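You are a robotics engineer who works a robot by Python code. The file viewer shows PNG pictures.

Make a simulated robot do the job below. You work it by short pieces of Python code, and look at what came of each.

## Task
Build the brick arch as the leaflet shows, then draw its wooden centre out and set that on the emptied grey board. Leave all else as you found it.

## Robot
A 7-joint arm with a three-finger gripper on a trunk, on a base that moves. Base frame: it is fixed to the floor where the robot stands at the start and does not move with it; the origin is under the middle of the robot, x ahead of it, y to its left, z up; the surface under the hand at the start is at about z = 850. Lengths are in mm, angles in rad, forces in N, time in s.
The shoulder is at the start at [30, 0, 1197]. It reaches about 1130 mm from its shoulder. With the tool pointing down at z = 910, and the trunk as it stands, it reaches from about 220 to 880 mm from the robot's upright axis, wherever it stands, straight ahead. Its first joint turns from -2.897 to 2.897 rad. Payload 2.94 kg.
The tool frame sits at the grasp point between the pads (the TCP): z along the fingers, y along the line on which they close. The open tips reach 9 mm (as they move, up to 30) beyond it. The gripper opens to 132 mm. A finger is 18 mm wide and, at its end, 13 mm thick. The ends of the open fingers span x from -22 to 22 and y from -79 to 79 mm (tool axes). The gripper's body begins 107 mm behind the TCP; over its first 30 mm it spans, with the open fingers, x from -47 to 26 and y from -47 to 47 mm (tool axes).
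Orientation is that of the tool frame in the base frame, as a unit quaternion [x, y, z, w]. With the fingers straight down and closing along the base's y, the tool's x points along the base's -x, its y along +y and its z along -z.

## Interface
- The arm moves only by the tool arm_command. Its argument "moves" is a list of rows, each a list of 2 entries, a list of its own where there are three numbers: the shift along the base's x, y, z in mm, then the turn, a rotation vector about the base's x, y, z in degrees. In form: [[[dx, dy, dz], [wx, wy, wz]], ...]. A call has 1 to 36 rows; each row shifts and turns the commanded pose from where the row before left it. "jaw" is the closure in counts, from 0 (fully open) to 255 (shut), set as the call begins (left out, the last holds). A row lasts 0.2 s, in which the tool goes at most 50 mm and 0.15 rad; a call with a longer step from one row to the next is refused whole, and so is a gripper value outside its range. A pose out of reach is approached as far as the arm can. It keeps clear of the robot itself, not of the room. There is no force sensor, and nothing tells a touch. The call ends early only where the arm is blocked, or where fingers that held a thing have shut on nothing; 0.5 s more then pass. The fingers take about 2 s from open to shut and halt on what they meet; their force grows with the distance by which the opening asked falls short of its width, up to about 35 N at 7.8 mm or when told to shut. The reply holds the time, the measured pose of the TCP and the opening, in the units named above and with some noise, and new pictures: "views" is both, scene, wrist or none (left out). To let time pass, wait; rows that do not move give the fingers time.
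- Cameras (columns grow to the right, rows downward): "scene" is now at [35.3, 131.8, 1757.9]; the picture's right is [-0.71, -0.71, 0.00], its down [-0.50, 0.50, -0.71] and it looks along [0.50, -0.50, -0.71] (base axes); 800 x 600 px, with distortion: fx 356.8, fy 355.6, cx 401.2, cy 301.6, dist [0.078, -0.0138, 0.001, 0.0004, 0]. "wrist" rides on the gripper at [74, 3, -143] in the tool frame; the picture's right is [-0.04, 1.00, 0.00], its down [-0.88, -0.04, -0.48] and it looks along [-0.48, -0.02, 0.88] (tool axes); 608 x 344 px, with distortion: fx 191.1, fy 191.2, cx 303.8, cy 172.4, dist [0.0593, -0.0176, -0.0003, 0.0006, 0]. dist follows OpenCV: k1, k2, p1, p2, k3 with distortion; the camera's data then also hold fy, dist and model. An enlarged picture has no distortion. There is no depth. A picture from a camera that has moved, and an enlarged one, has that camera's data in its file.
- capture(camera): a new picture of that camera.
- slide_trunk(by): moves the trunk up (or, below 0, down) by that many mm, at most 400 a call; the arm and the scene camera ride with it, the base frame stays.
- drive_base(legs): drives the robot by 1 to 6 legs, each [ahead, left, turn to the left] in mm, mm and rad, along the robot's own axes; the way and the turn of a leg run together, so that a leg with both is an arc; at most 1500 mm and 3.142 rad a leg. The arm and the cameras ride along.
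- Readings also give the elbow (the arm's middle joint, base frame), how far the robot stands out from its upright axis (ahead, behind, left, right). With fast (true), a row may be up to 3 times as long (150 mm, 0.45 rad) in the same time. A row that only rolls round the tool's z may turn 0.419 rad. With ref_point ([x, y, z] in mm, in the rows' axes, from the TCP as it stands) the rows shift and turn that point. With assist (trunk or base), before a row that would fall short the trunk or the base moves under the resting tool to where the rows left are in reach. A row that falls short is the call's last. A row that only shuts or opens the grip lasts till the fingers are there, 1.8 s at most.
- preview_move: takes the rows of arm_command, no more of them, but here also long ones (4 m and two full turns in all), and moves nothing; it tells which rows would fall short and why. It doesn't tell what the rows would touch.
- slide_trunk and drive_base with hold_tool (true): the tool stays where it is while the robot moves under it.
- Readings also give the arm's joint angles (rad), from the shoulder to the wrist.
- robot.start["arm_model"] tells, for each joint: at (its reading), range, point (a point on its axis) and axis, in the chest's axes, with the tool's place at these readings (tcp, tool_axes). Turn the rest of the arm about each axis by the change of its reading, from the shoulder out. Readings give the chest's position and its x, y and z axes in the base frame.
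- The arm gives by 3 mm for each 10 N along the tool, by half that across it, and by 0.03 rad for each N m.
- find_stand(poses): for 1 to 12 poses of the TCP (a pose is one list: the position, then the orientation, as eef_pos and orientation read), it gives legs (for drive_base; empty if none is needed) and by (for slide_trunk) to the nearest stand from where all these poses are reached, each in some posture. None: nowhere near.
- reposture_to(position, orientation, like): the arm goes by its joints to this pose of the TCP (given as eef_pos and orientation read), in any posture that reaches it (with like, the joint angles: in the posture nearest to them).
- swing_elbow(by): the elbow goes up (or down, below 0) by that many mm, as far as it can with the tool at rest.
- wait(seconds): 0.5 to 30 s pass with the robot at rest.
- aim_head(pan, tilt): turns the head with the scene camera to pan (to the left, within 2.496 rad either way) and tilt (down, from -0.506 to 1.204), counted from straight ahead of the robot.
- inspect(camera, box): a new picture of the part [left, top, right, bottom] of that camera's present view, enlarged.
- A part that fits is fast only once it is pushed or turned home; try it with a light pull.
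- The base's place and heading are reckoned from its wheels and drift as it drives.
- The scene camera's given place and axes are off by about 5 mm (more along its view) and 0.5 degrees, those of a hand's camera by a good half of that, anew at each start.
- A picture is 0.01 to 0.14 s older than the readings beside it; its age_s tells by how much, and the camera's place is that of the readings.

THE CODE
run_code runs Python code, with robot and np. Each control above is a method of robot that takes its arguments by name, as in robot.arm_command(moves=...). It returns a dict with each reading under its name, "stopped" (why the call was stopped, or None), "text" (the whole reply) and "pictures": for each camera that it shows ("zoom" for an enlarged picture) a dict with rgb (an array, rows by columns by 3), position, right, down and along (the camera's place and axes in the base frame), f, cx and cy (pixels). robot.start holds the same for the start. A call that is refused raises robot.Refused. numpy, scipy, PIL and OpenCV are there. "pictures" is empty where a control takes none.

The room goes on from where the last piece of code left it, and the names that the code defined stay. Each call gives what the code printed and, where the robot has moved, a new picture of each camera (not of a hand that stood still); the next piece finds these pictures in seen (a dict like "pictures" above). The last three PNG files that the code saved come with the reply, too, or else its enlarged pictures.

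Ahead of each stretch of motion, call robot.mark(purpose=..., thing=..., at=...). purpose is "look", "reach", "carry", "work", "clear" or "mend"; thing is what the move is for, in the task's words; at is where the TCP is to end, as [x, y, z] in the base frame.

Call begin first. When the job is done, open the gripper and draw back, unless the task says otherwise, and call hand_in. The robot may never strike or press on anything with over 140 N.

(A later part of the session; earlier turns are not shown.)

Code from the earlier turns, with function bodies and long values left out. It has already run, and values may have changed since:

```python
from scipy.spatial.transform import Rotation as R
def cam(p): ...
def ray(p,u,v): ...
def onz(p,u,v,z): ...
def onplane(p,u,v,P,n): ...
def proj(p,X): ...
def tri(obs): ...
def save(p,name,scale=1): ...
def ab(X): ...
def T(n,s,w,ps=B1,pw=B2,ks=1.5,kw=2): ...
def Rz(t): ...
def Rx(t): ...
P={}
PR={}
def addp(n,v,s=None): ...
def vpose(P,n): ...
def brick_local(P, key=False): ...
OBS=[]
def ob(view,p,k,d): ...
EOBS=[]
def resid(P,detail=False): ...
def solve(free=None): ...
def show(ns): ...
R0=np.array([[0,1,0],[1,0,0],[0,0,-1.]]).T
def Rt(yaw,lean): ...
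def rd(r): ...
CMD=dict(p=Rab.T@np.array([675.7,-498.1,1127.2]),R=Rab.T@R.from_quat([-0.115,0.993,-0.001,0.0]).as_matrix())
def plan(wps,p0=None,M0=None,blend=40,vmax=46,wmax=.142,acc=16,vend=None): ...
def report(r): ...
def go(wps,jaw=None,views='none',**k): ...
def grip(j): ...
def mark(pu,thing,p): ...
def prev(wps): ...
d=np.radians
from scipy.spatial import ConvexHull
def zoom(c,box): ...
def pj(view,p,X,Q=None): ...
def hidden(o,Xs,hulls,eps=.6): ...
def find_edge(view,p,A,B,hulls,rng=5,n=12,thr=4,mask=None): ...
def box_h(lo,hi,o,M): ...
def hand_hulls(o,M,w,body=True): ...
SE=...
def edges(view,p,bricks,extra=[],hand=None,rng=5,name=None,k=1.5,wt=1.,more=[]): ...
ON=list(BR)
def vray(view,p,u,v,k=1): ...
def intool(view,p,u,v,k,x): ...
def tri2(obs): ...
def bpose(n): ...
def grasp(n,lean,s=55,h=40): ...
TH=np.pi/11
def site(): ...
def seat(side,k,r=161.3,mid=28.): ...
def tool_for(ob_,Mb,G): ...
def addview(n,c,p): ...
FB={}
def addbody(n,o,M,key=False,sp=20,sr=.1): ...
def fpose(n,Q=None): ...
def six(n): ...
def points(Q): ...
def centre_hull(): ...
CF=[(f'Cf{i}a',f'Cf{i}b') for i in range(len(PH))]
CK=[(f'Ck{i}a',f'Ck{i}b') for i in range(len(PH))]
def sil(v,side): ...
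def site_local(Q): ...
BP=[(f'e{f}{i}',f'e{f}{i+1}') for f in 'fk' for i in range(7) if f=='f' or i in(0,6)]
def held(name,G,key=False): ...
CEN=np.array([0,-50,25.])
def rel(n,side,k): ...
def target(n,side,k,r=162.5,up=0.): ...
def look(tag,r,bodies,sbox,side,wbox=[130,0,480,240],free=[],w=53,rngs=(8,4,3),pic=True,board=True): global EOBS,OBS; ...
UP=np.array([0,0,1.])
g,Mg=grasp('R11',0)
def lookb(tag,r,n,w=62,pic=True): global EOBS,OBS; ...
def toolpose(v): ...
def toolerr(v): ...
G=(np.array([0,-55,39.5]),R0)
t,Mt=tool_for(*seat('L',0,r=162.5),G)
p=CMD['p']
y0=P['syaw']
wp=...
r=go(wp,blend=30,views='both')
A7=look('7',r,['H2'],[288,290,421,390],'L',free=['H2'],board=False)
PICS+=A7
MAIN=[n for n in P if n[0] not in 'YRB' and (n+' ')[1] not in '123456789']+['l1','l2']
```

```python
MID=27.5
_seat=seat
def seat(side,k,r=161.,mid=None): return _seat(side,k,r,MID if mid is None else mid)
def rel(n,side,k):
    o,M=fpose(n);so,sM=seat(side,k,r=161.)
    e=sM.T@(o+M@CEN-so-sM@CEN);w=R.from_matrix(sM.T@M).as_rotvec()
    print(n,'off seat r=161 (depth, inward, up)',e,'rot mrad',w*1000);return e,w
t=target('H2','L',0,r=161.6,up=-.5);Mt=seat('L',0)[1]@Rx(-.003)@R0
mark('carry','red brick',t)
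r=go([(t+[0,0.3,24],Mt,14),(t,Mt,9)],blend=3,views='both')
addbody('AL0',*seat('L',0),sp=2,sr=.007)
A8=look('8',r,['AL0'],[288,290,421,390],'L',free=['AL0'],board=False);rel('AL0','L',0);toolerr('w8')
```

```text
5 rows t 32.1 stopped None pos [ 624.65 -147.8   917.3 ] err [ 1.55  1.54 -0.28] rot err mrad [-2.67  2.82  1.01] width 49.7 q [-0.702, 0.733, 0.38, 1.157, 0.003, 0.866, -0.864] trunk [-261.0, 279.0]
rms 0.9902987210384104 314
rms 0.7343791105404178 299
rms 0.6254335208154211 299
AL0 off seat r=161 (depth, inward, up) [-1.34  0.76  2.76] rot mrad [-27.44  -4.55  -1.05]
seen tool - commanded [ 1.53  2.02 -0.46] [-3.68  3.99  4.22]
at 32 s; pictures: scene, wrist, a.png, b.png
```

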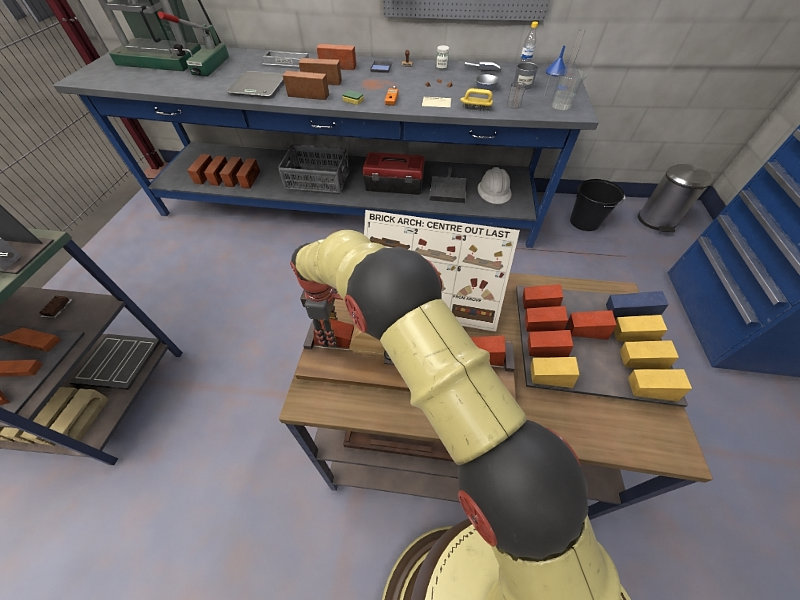

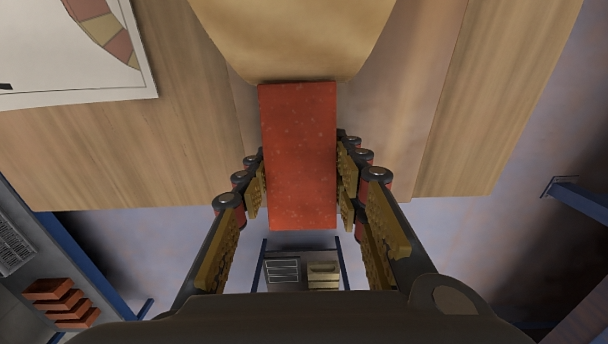

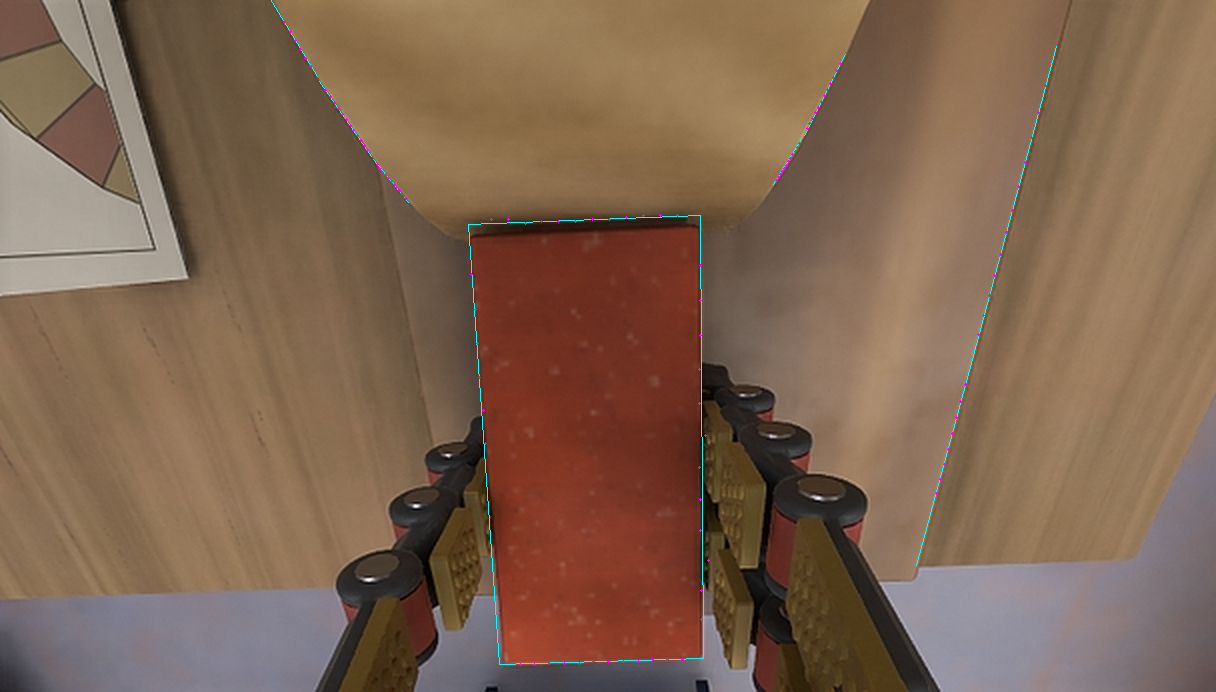

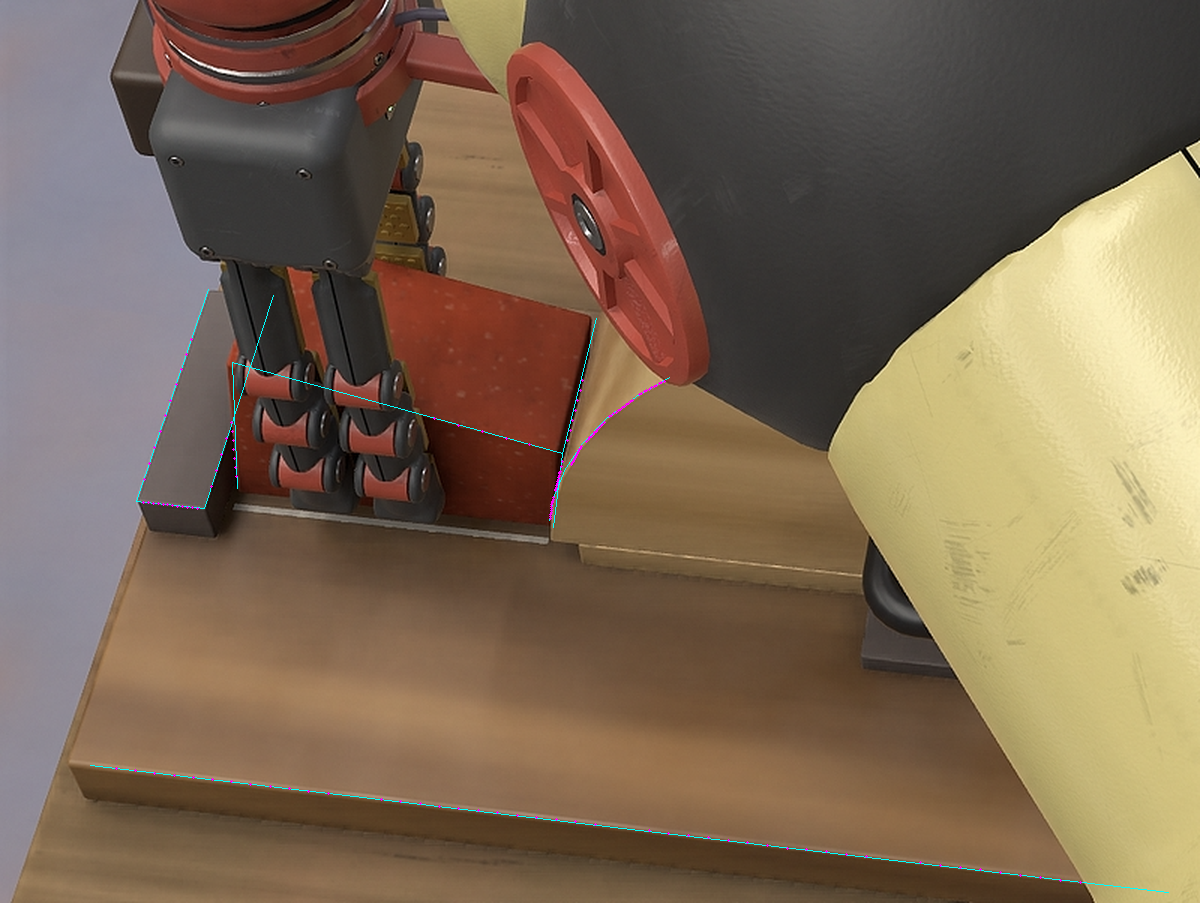

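```python
def carried(new,old,v0,v1):
    o0,M0=vpose(P,v0);o1,M1=vpose(P,v1);o,M=fpose(old);T_=M1@M0.T
    addbody(new,o1+T_@(o-o0),T_@M,FB[old][2],sp=1,sr=.005)
carried('AL0','H2','w7','w8');rel('AL0','L',0);print(target('AL0','L',0,r=161.5)-CMD['p'])
```

```text
AL0 off seat r=161 (depth, inward, up) [-1.47 -0.44  1.4 ] rot mrad [11.12  0.31  2.63]
[-1.46  0.07 -1.4 ]
at 32 s; pictures: none, as the robot has not moved
```

```python
r=go([(CMD['p']+[-1.6,0,-2.2],CMD['R'])])
mark('clear','red brick',CMD['p']+UP*80)
r=grip(135)
def back_from(side,k,lean,g,Mg,hov=62):
    p=CMD['p'];y0=P['syaw'];l0=lean-k*TH;l1=np.arcsin(Mg[2,0]);out=-CMD['R'][:,2]
    q=p+out*(55 if k<3 else 65)+UP*10;h=g+UP*hov
    if side=='R':
        return [(q,CMD['R']),((g[0]*.7+p[0]*.3,max(g[1],-800) if g[1]<-850 else -720,max(1015,q[2]-20)),Rt(y0,.7*l1+.3*l0)),(h+UP*28,Mg),(h,Mg,25)]
    top=[1105,1110,1135,1175,1205][k]
    return [(q,CMD['R']),((615,min(-215,q[1]-25),top-15),Rt(y0+d(165),l0*.8)),((610,-380,top+5),Rt(y0+d(120),l0*.3)),((.5*(610+g[0]),-600,top-30),Rt(y0+d(60),l1*.4)),(h+UP*35,Mg),(h,Mg,25)]
g,Mg=grasp('Y02',d(8))
mark('reach','yellow brick',g)
wp=back_from('L',0,0,g,Mg);print(prev(wp+[(g,Mg)]))
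r=go(wp,blend=22,views='both')
e=lookb('9',r,'Y02')
def arch_view(tag,r,bodies,free,box=[288,235,528,395],name='b.png'):
    global OBS,EOBS
    addview('s'+tag,'scene',r['pictures']['scene']);zs=zoom('scene',box);a=('s'+tag,zs,bodies,CF+CK+SE+BP,hand_hulls(CMD['p'],CMD['R'],62))
    keep=(OBS,EOBS);OBS=[]
    for rng in(6,3,2): EOBS=edges(*a,rng=rng);solve(six('s'+tag)+([f'{n}_{x}' for n in free for x in('t0','t1','r2')] if rng<6 else []))
    OBS,EOBS=keep;edges(*a,rng=2,name=name);save(zs,'c.png',1.5)
    for n in free: rel(n,n[1],int(n[2]))
addbody('AL0',*seat('L',0),sp=2,sr=.01);addbody('AR0',*seat('R',0),sp=2,sr=.01);PL=['AR0','AL0']
arch_view('9',r,PL,PL)
```

```text
1 rows t 32.9 stopped None pos [ 623.44 -149.05  916.9 ] err [1.93 0.29 1.52] rot err mrad [-4.24  1.58  3.82] width 49.7 q [-0.705, 0.74, 0.356, 1.18, 0.0, 0.859, -0.862] trunk [-261.0, 279.0]
t 33.8 stopped None pos [ 623.72 -148.71  916.7 ] err [2.21 0.63 1.32] rot err mrad [-4.24  1.59  1.01] width 62.2 q [-0.705, 0.747, 0.354, 1.176, 0.0, 0.862, -0.86] trunk [-261.0, 279.0]
every row is in reach
30 rows t 41.0 stopped None pos [ 585.06 -997.24  969.2 ] err [-0.29  2.03  1.05] rot err mrad [-0.2  -1.27 -1.73] width 62.2 q [0.693, 0.55, 0.384, 1.381, 0.14, 0.916, 0.798] trunk [-261.0, 279.0]
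rms 0.8617355470043808 242
rms 0.43098117502527483 243
rms 0.2723755868576102 242
seen tool - commanded [-0.38  1.9   1.54] [-0.08  0.08 -1.37]
rms 0.7797024188373719 640
rms 0.4982470208002125 642
rms 0.4223441471636277 634
AR0 off seat r=161 (depth, inward, up) [-0.3   0.13  0.  ] rot mrad [ 0.    0.   -5.96]
AL0 off seat r=161 (depth, inward, up) [-0.3   0.48  0.  ] rot mrad [0.   0.   9.35]
at 41 s; pictures: scene, wrist, a.png, b.png, c.png
```

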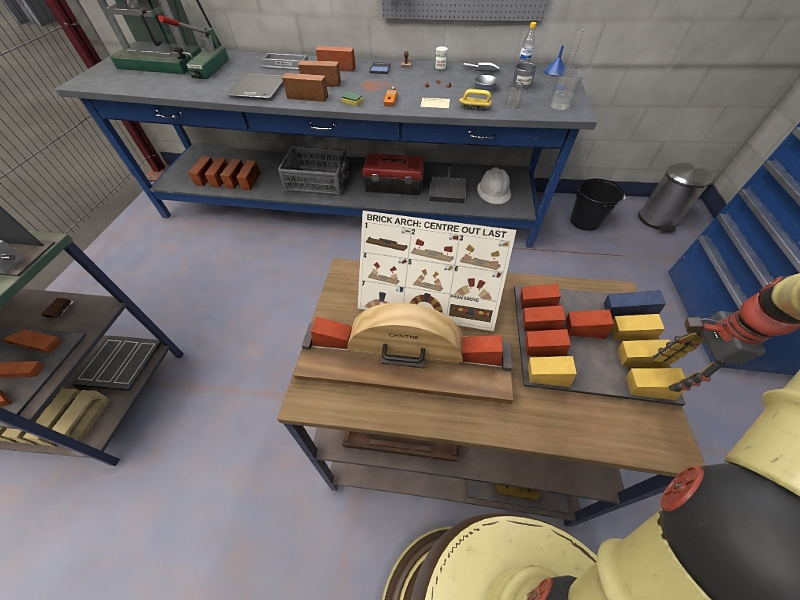

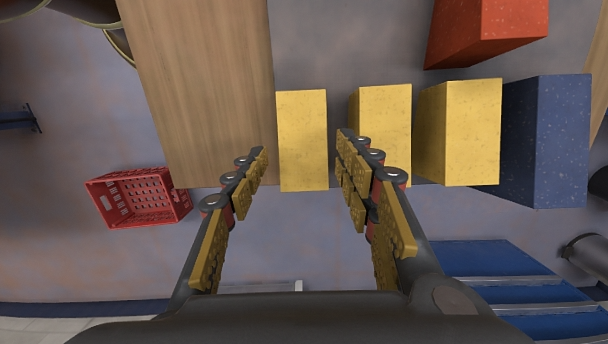

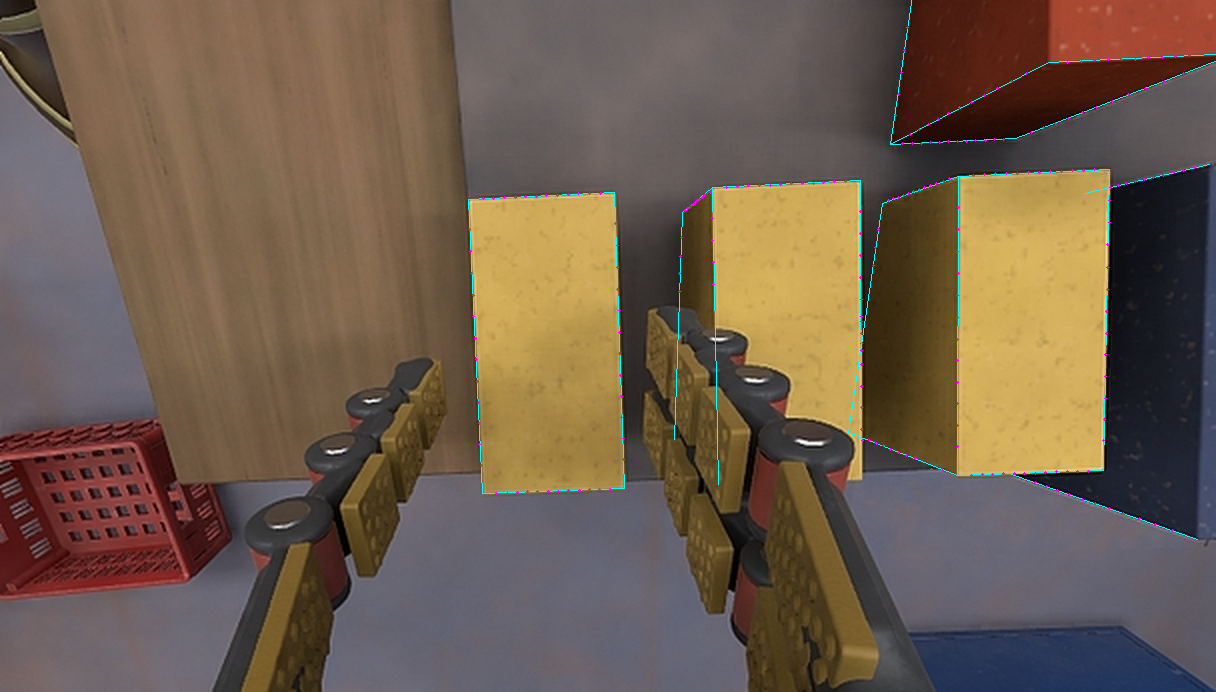

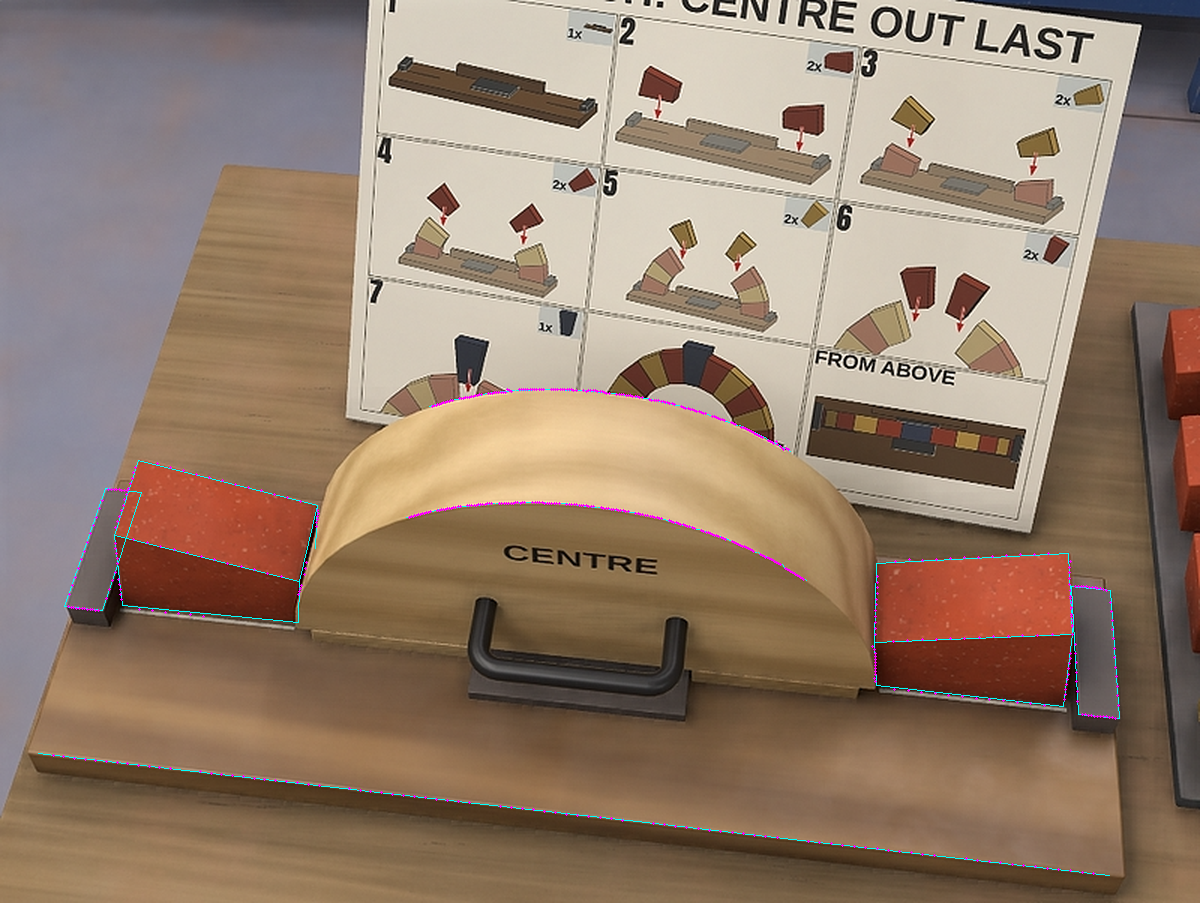

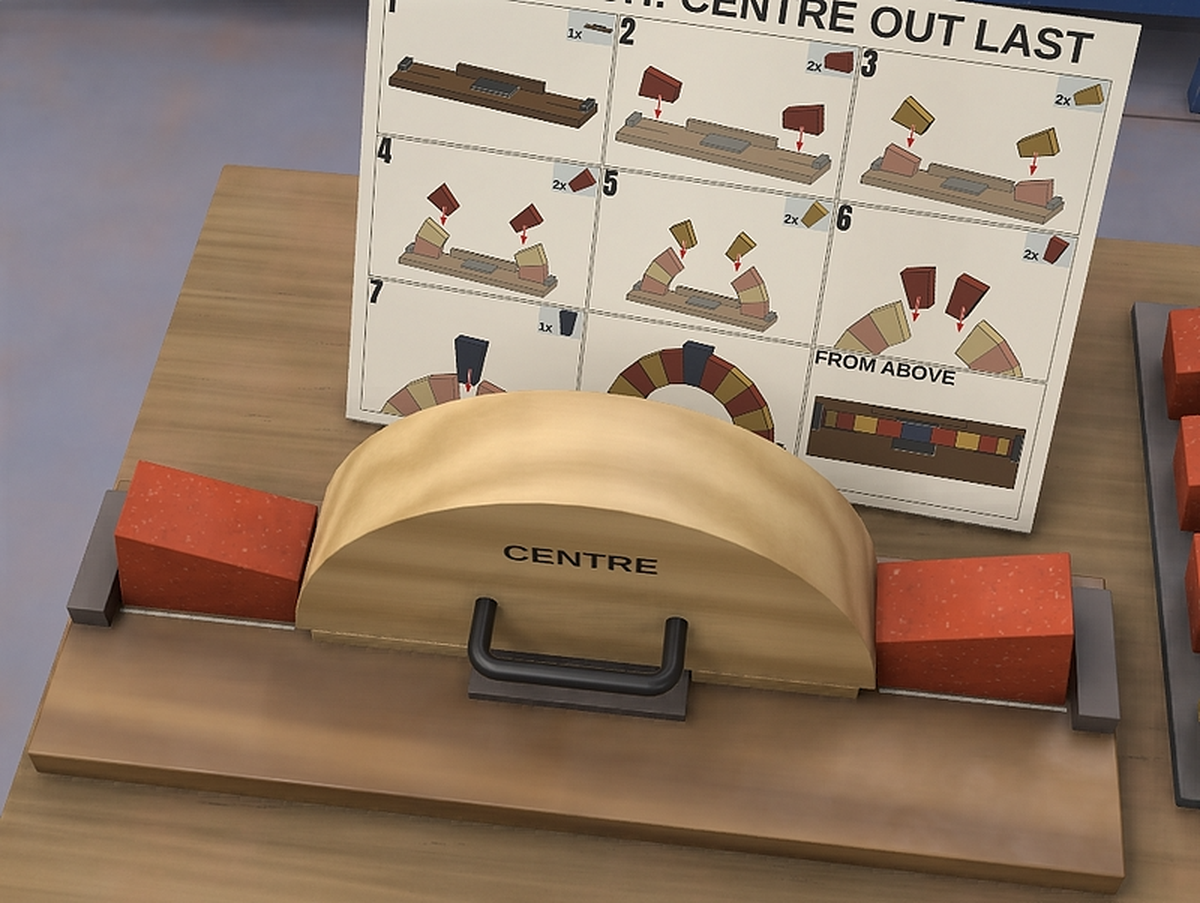

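```python
def take(n,g,Mg,e,lean,s=55,h=40):
    global G
    gg=g-np.array([e[0]*.6,0,e[2]*.5])
    r=go([(gg+(CMD['p']-g)*.8,Mg,24),(gg,Mg,24)],blend=5)
    r=grip(185);ON.remove(n)
    G=(np.array([0,-s+e[1]*.8,h]),Rx(lean)@R0);return r
def carry_to(side,k,lean,thing,hov=16,out=5,lift=105):
    so,sM=seat(side,k);t,Mt=tool_for(so,sM,G);mark('carry',thing,t)
    p=CMD['p'];y0=P['syaw'];l1=lean-k*TH;h=t+sM@np.array([0,-out,hov]);dirn=sM@np.array([0,-.35,1]) if k<2 else UP
    if side=='R':
        zt=max(h[2]+[50,50,55,65,75][k],p[2]+lift)
        wp=[(p+UP*lift,CMD['R']),((t[0]*.8+p[0]*.2,-670,zt),Rt(y0,.3*lean+.7*l1)),(h+dirn*42,Mt),(h,Mt,25)]
    else:
        top=[1115,1120,1150,1195,1235][k]
        wp=[(p+UP*lift,CMD['R']),((.75*620+.25*p[0],-610,top-15),Rt(y0+d(60),lean*.5)),((615,-400 if k<3 else -440,top+5),Rt(y0+d(120),lean*.15+l1*.4)),(h+dirn*[0,85,65,60,55][k]+[0,-8,0],Rt(y0+d(174),l1)),(h+dirn*22,Mt),(h,Mt,25)]
    tx=prev(wp+[(t,Mt)]);print(tx)
    assert 'every row' in tx
    return go(wp,blend=25,views='both')
SB=dict(R=[[395,305,528,405],[395,285,528,385],[390,270,523,370],[380,260,513,360],[360,250,493,350]],L=[[288,290,421,390],[288,275,421,375],[295,260,428,360],[305,250,438,350],[320,245,453,345]])
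def measure(tag,r,side,k):
    held('H'+tag,G)
    A=look(tag,r,['H'+tag]+PL,SB[side][k],side,free=['H'+tag],board=side=='R');rel('H'+tag,side,k);toolerr('w'+tag);show(six('H'+tag));return A
take('Y02',g,Mg,e,d(8))
r=carry_to('R',1,d(8),'yellow brick')
A=measure('10',r,'R',1)
```

```text
4 rows t 42.3 stopped None pos [ 585.86 -997.33  905.  ] err [ 0.28  1.94 -0.38] rot err mrad [ 1.36 -0.03 -1.64] width 62.2 q [0.695, 0.632, 0.421, 1.354, 0.15, 0.824, 0.778] trunk [-261.0, 279.0]
t 43.4 stopped None pos [ 586.08 -997.69  905.3 ] err [ 0.5   1.58 -0.08] rot err mrad [ 1.36 -0.03 -1.64] width 49.6 q [0.695, 0.634, 0.421, 1.353, 0.15, 0.826, 0.778] trunk [-261.0, 279.0]
every row is in reach
16 rows t 47.7 stopped None pos [ 622.64 -559.07  992.8 ] err [ 0.87 -0.08 -0.38] rot err mrad [ 1.9  -2.07  3.05] width 49.6 q [-0.168, 0.271, 0.494, 1.656, -0.209, 0.75, 1.897] trunk [-261.0, 279.0]
rms 0.8652305201463181 602
rms 0.5859762176241592 598
rms 0.5394537363438555 596
H10 off seat r=161 (depth, inward, up) [ 1.52 -5.64 18.05] rot mrad [ 1.73 -3.62  6.87]
seen tool - commanded [ 2.02 -1.84  0.51] [-0.42  1.14  4.82]
H10_t0=1.265±0.23  H10_t1=-0.6009±0.12  H10_t2=2.138±0.25  H10_r0=0.001729±0.0036  H10_r1=-0.003621±0.0037  H10_r2=0.006874±0.0028
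at 48 s; pictures: scene, wrist, a.png, b.png
```

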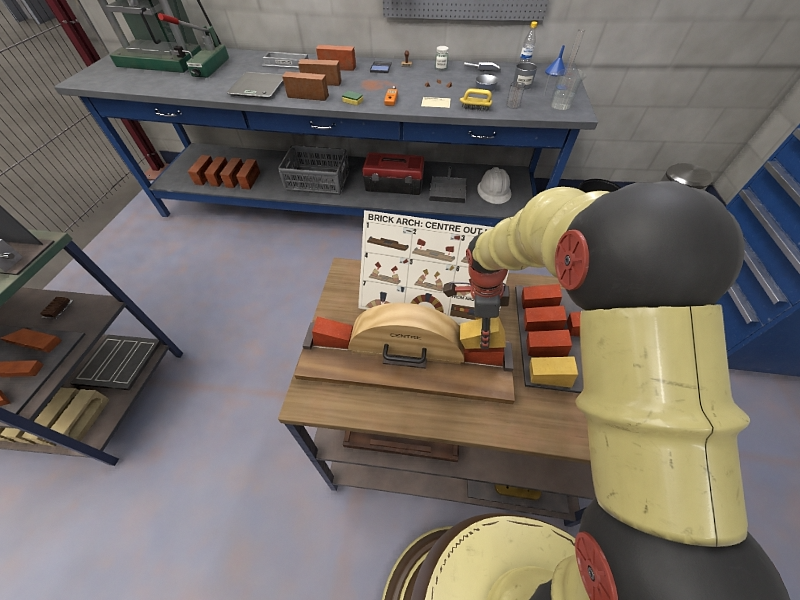

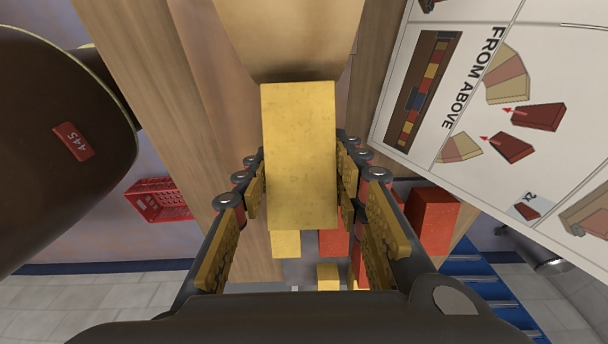

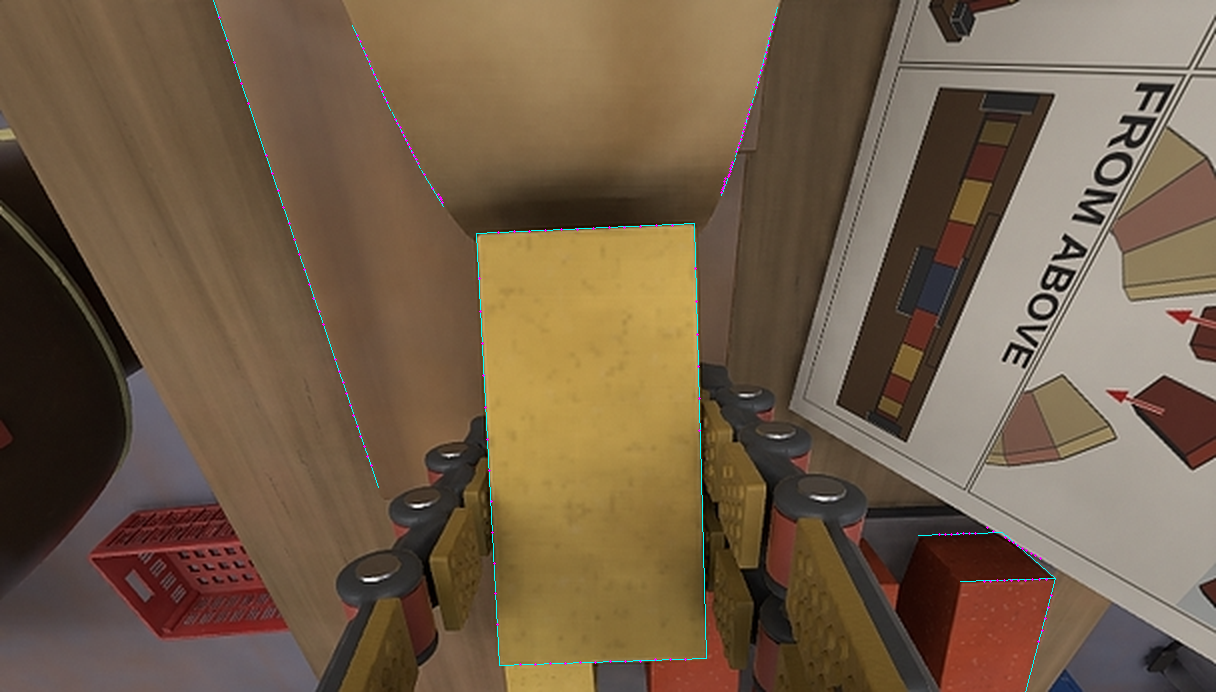

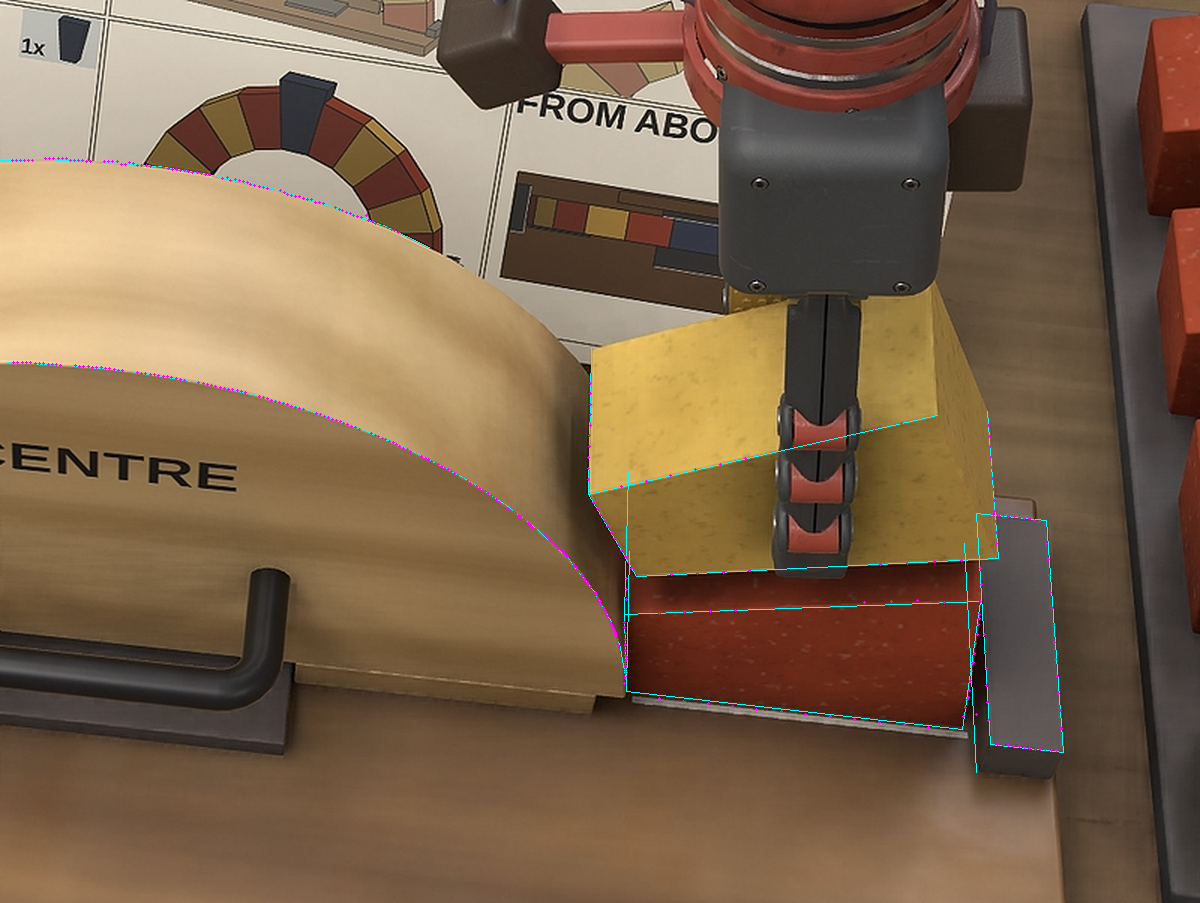

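```python
def setdown(tag,side,k,r_=161.,up=-.3):
    n='H'+tag;t=target(n,side,k,r=r_,up=up);sM=seat(side,k)[1];M=fpose(n)[1]
    w=R.from_matrix(sM@M.T).as_rotvec();Mt=R.from_rotvec(w*.6).as_matrix()@CMD['R']
    r=go([(t,Mt,7)],views='both',acc=6)
    nm=f'A{side}{k}';addbody(nm,*seat(side,k),sp=2,sr=.007)
    global OBS,EOBS
    tg=tag+'p';addview('w'+tg,'wrist',r['pictures']['wrist']);zw=zoom('wrist',[130,0,480,240]);X=points(P)
    hb=ConvexHull(np.array([X[nm+q]+s for q in brick_local(P) for s in np.vstack([np.eye(3),-np.eye(3)])*4])).equations
    a=('w'+tg,zw,(ON if side=='R' else [])+PL,CF+CK+BP,hand_hulls(CMD['p'],CMD['R'],53,False)+[hb])
    keep=(OBS,EOBS);OBS=[]
    for rng in(7,3): EOBS=edges(*a,rng=rng);solve(six('w'+tg))
    carried(nm,n,'w'+tag,'w'+tg);rel(nm,side,k)
    addview('s'+tg,'scene',r['pictures']['scene']);zs=zoom('scene',SB[side][k]);a=('s'+tg,zs,PL+[nm],CF+CK+SE+BP,hand_hulls(CMD['p'],CMD['R'],53))
    for i in range(3): PR[f'{nm}_t{i}']=(0,.7);PR[f'{nm}_r{i}']=(0,.002)
    for rng in(7,3): EOBS=edges(*a,rng=rng);solve(six('s'+tg)+six(nm))
    OBS,EOBS=keep;save(zs,'d.png',1.2)
    return rel(nm,side,k)[0]
def release_and_reach(side,k,lean,thing,nxt,lean2,thing2,tag,**kw):
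    global g,Mg,e
    mark('clear',thing,CMD['p']-CMD['R'][:,2]*60);r=grip(135)
    nm=f'A{side}{k}';addbody(nm,*seat(side,k),sp=2,sr=.01);PL.append(nm)
    g,Mg=grasp(nxt,lean2,**kw);mark('reach',thing2,g)
    wp=back_from(side,k,lean,g,Mg);tx=prev(wp+[(g,Mg)]);print(tx);assert 'every row' in tx
    r=go(wp,blend=22,views='both');e=lookb(tag,r,nxt);arch_view(tag,r,PL,PL[-2:]);return r
es=setdown('10','R',1)
if np.abs(es).max()<1.6: r=release_and_reach('R',1,d(8),'yellow brick','Y12',d(8),'yellow brick','11')
```

```text
4 rows t 48.8 stopped None pos [ 621.4  -557.34  976.5 ] err [1.15 1.39 2.52] rot err mrad [ 3.24 -0.41  4.61] width 49.6 q [-0.171, 0.291, 0.508, 1.651, -0.215, 0.726, 1.915] trunk [-261.0, 279.0]
rms 1.007338072596405 137
rms 0.5322188963846961 134
AR1 off seat r=161 (depth, inward, up) [0.46 0.21 2.81] rot mrad [ 4.27 -1.16  1.17]
rms 0.8463678629522593 421
rms 0.5662273988741983 418
AR1 off seat r=161 (depth, inward, up) [ 0.64 -0.06  2.45] rot mrad [ 4.23 -1.51  0.47]
at 49 s; pictures: scene, wrist, d.png
```

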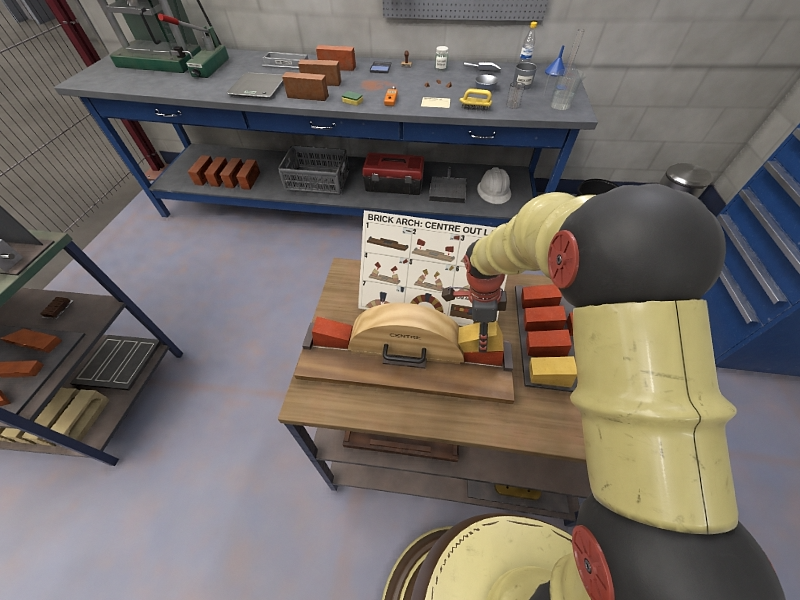

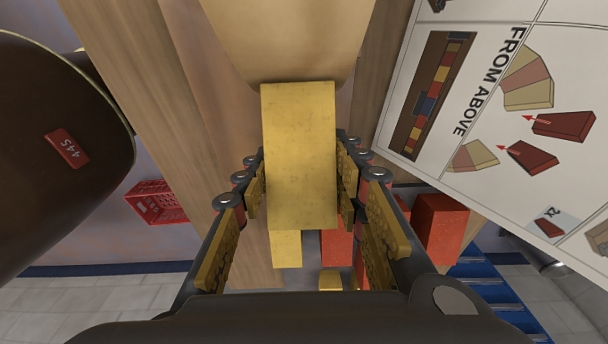

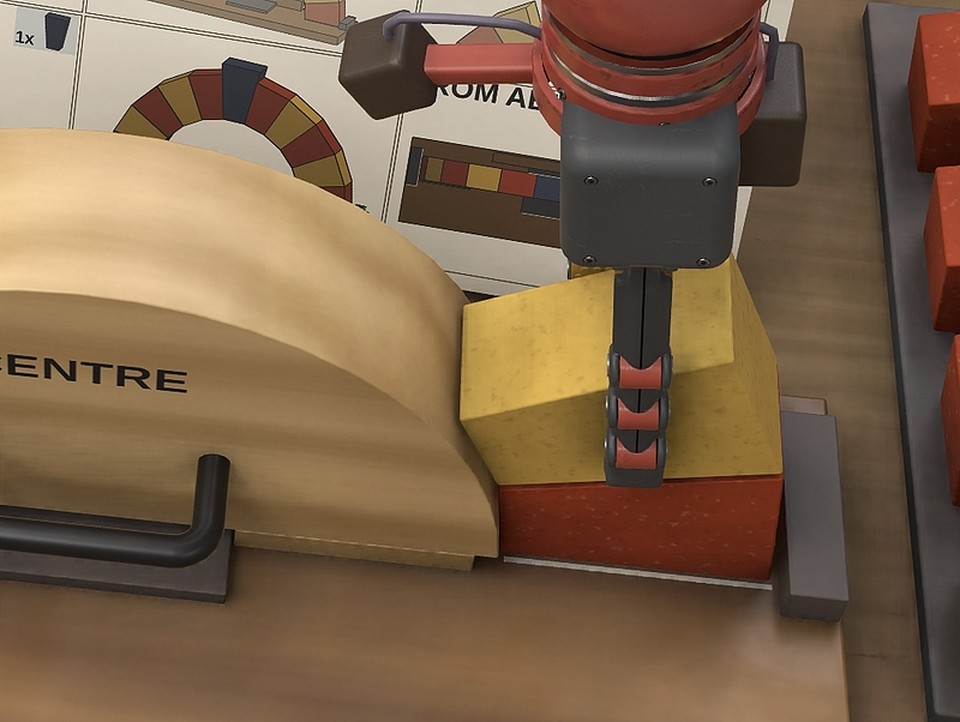

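```python
def nudge(side,k,es,extra=.4):
    sM=seat(side,k)[1];return go([(CMD['p']-sM@(es+[0,0,extra]),CMD['R'])])
nudge('R',1,es)
r=release_and_reach('R',1,d(8),'yellow brick','Y12',d(8),'yellow brick','11')
```

```text
1 rows t 49.3 stopped None pos [ 622.05 -558.52  976.  ] err [2.44 0.96 4.77] rot err mrad [ 1.64 -1.85  1.9 ] width 49.6 q [-0.171, 0.293, 0.51, 1.651, -0.216, 0.721, 1.915] trunk [-261.0, 279.0]
t 50.3 stopped None pos [ 620.94 -557.54  972.4 ] err [1.33 1.93 1.17] rot err mrad [ 0.32 -0.16  3.34] width 62.4 q [-0.171, 0.295, 0.513, 1.653, -0.218, 0.716, 1.918] trunk [-261.0, 279.0]
every row is in reach
15 rows t 54.3 stopped None pos [ 666.31 -996.75  968.2 ] err [-0.99  2.84  0.05] rot err mrad [0.53 4.03 4.32] width 62.4 q [0.621, 0.703, 0.333, 1.157, 0.131, 1.028, 0.883] trunk [-261.0, 279.0]
rms 0.4460077583892354 214
rms 0.2552560764124137 214
rms 0.20768648720313823 213
seen tool - commanded [-0.9   1.57  0.16] [-2.94  4.85  3.26]
rms 0.8339315153698167 706
rms 0.5157951805700106 717
rms 0.40296718148446814 708
AL0 off seat r=161 (depth, inward, up) [-0.24  0.49  0.  ] rot mrad [0.   0.   8.29]
AR1 off seat r=161 (depth, inward, up) [ 1.48 -0.   -0.  ] rot mrad [ 0.   -0.   -1.42]
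at 54 s; pictures: scene, wrist, a.png, b.png, c.png
```

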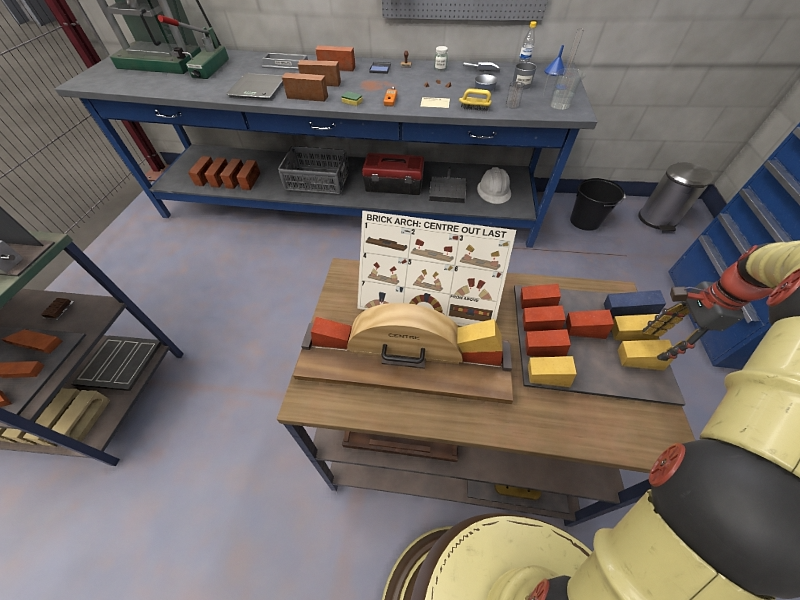

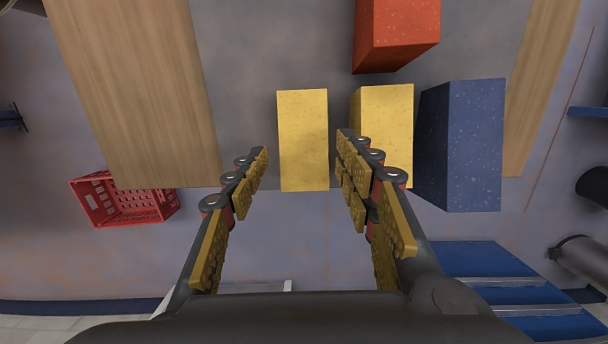

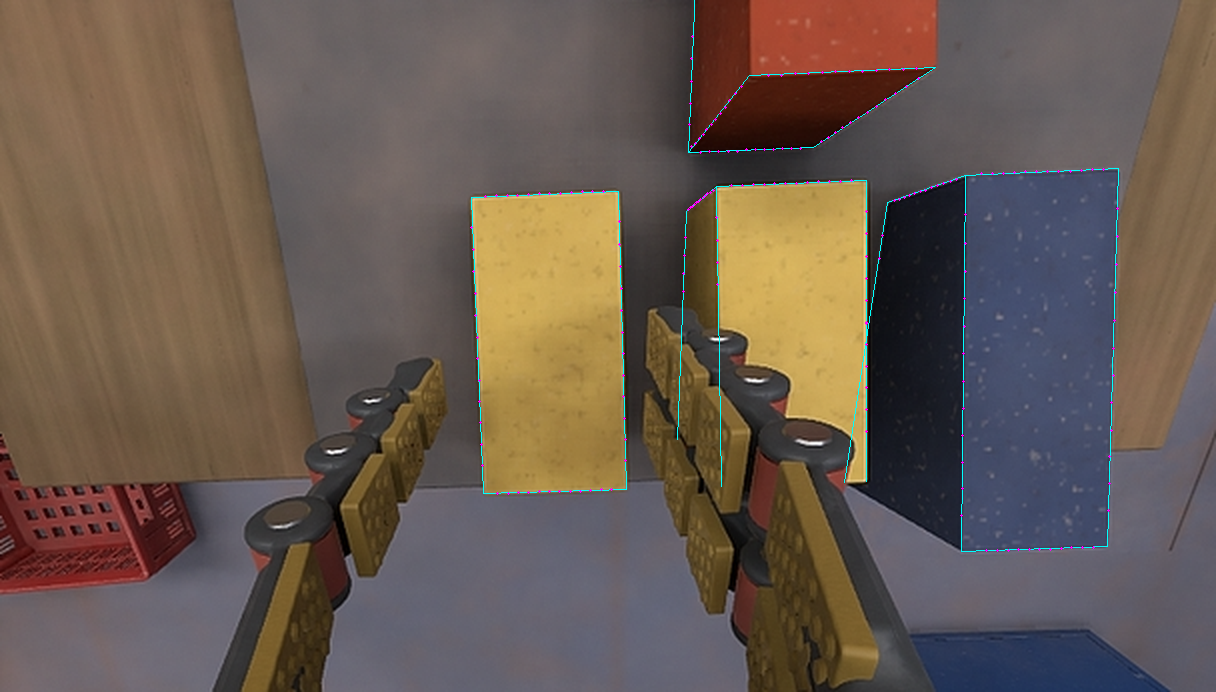

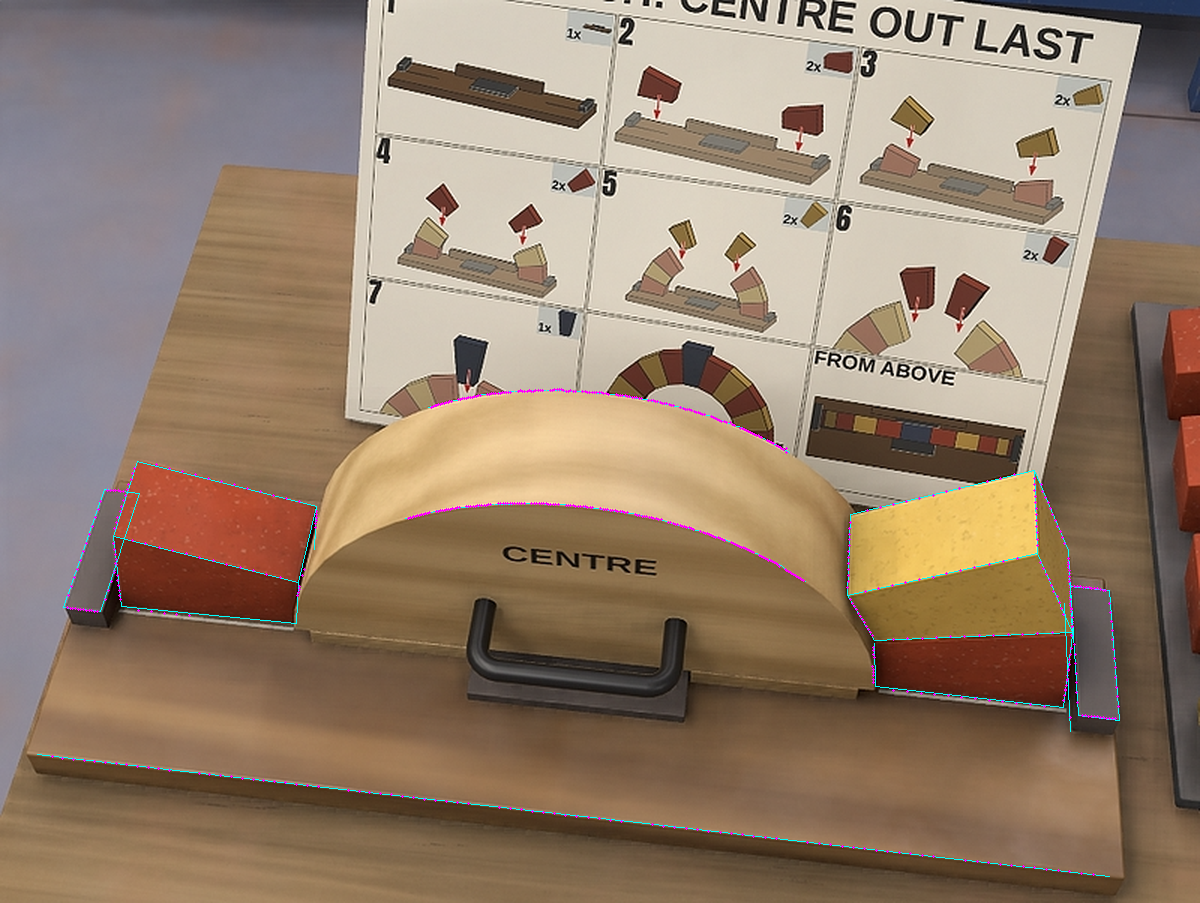

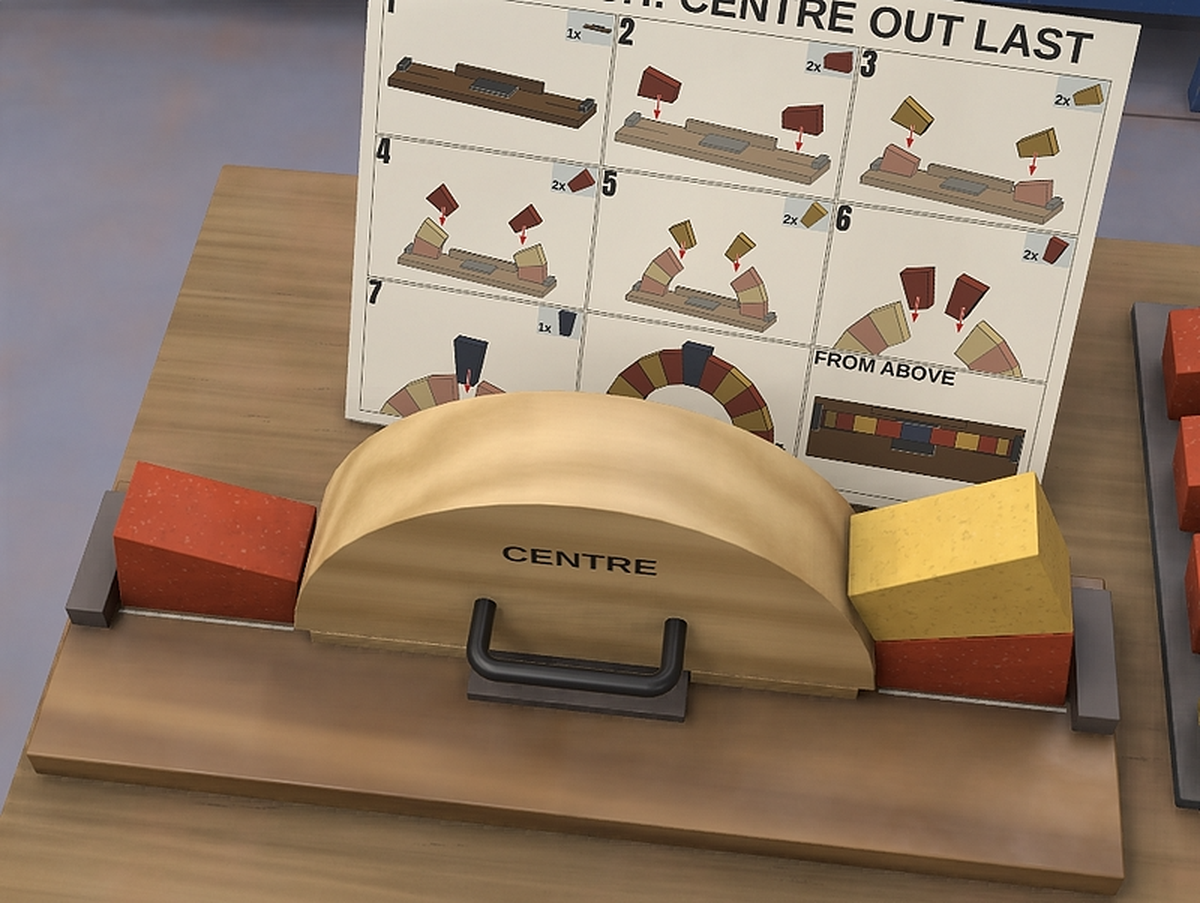

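```python
CMD['p']=CMD['p']+[0,1.5,0];e[1]-=1.5
take('Y12',g,Mg,e,d(8))
r=carry_to('L',1,d(8),'yellow brick')
A=measure('12',r,'L',1)
```

```text
4 rows t 55.5 stopped None pos [ 666.62 -998.06  907.1 ] err [-1.22  1.54  1.03] rot err mrad [ 4.19 -0.17 -3.18] width 62.4 q [0.623, 0.775, 0.365, 1.134, 0.147, 0.948, 0.869] trunk [-261.0, 279.0]
t 56.7 stopped None pos [ 667.17 -999.21  906.5 ] err [-0.67  0.38  0.43] rot err mrad [ 5.45 -1.54 -6.09] width 49.7 q [0.625, 0.775, 0.365, 1.134, 0.148, 0.949, 0.867] trunk [-261.0, 279.0]
every row is in reach
30 rows t 63.9 stopped None pos [ 624.09 -168.62  992.9 ] err [ 0.12 -0.66 -0.69] rot err mrad [-5.82  4.06  1.94] width 49.7 q [-0.637, 0.543, 0.421, 1.26, 0.159, 0.834, -1.031] trunk [-261.0, 279.0]
rms 1.0718012130460026 502
rms 0.811889686100479 487
rms 0.7049994930046544 480
H12 off seat r=161 (depth, inward, up) [-1.98 -6.03 15.64] rot mrad [-1.17  1.08 -1.96]
seen tool - commanded [1.22 0.55 0.5 ] [-3.01  6.69  0.59]
H12_t0=-1.907±0.28  H12_t1=-1.064±0.12  H12_t2=-0.4186±0.33  H12_r0=-0.001172±0.0032  H12_r1=0.001079±0.0049  H12_r2=-0.001959±0.0029
at 64 s; pictures: scene, wrist, a.png, b.png
```

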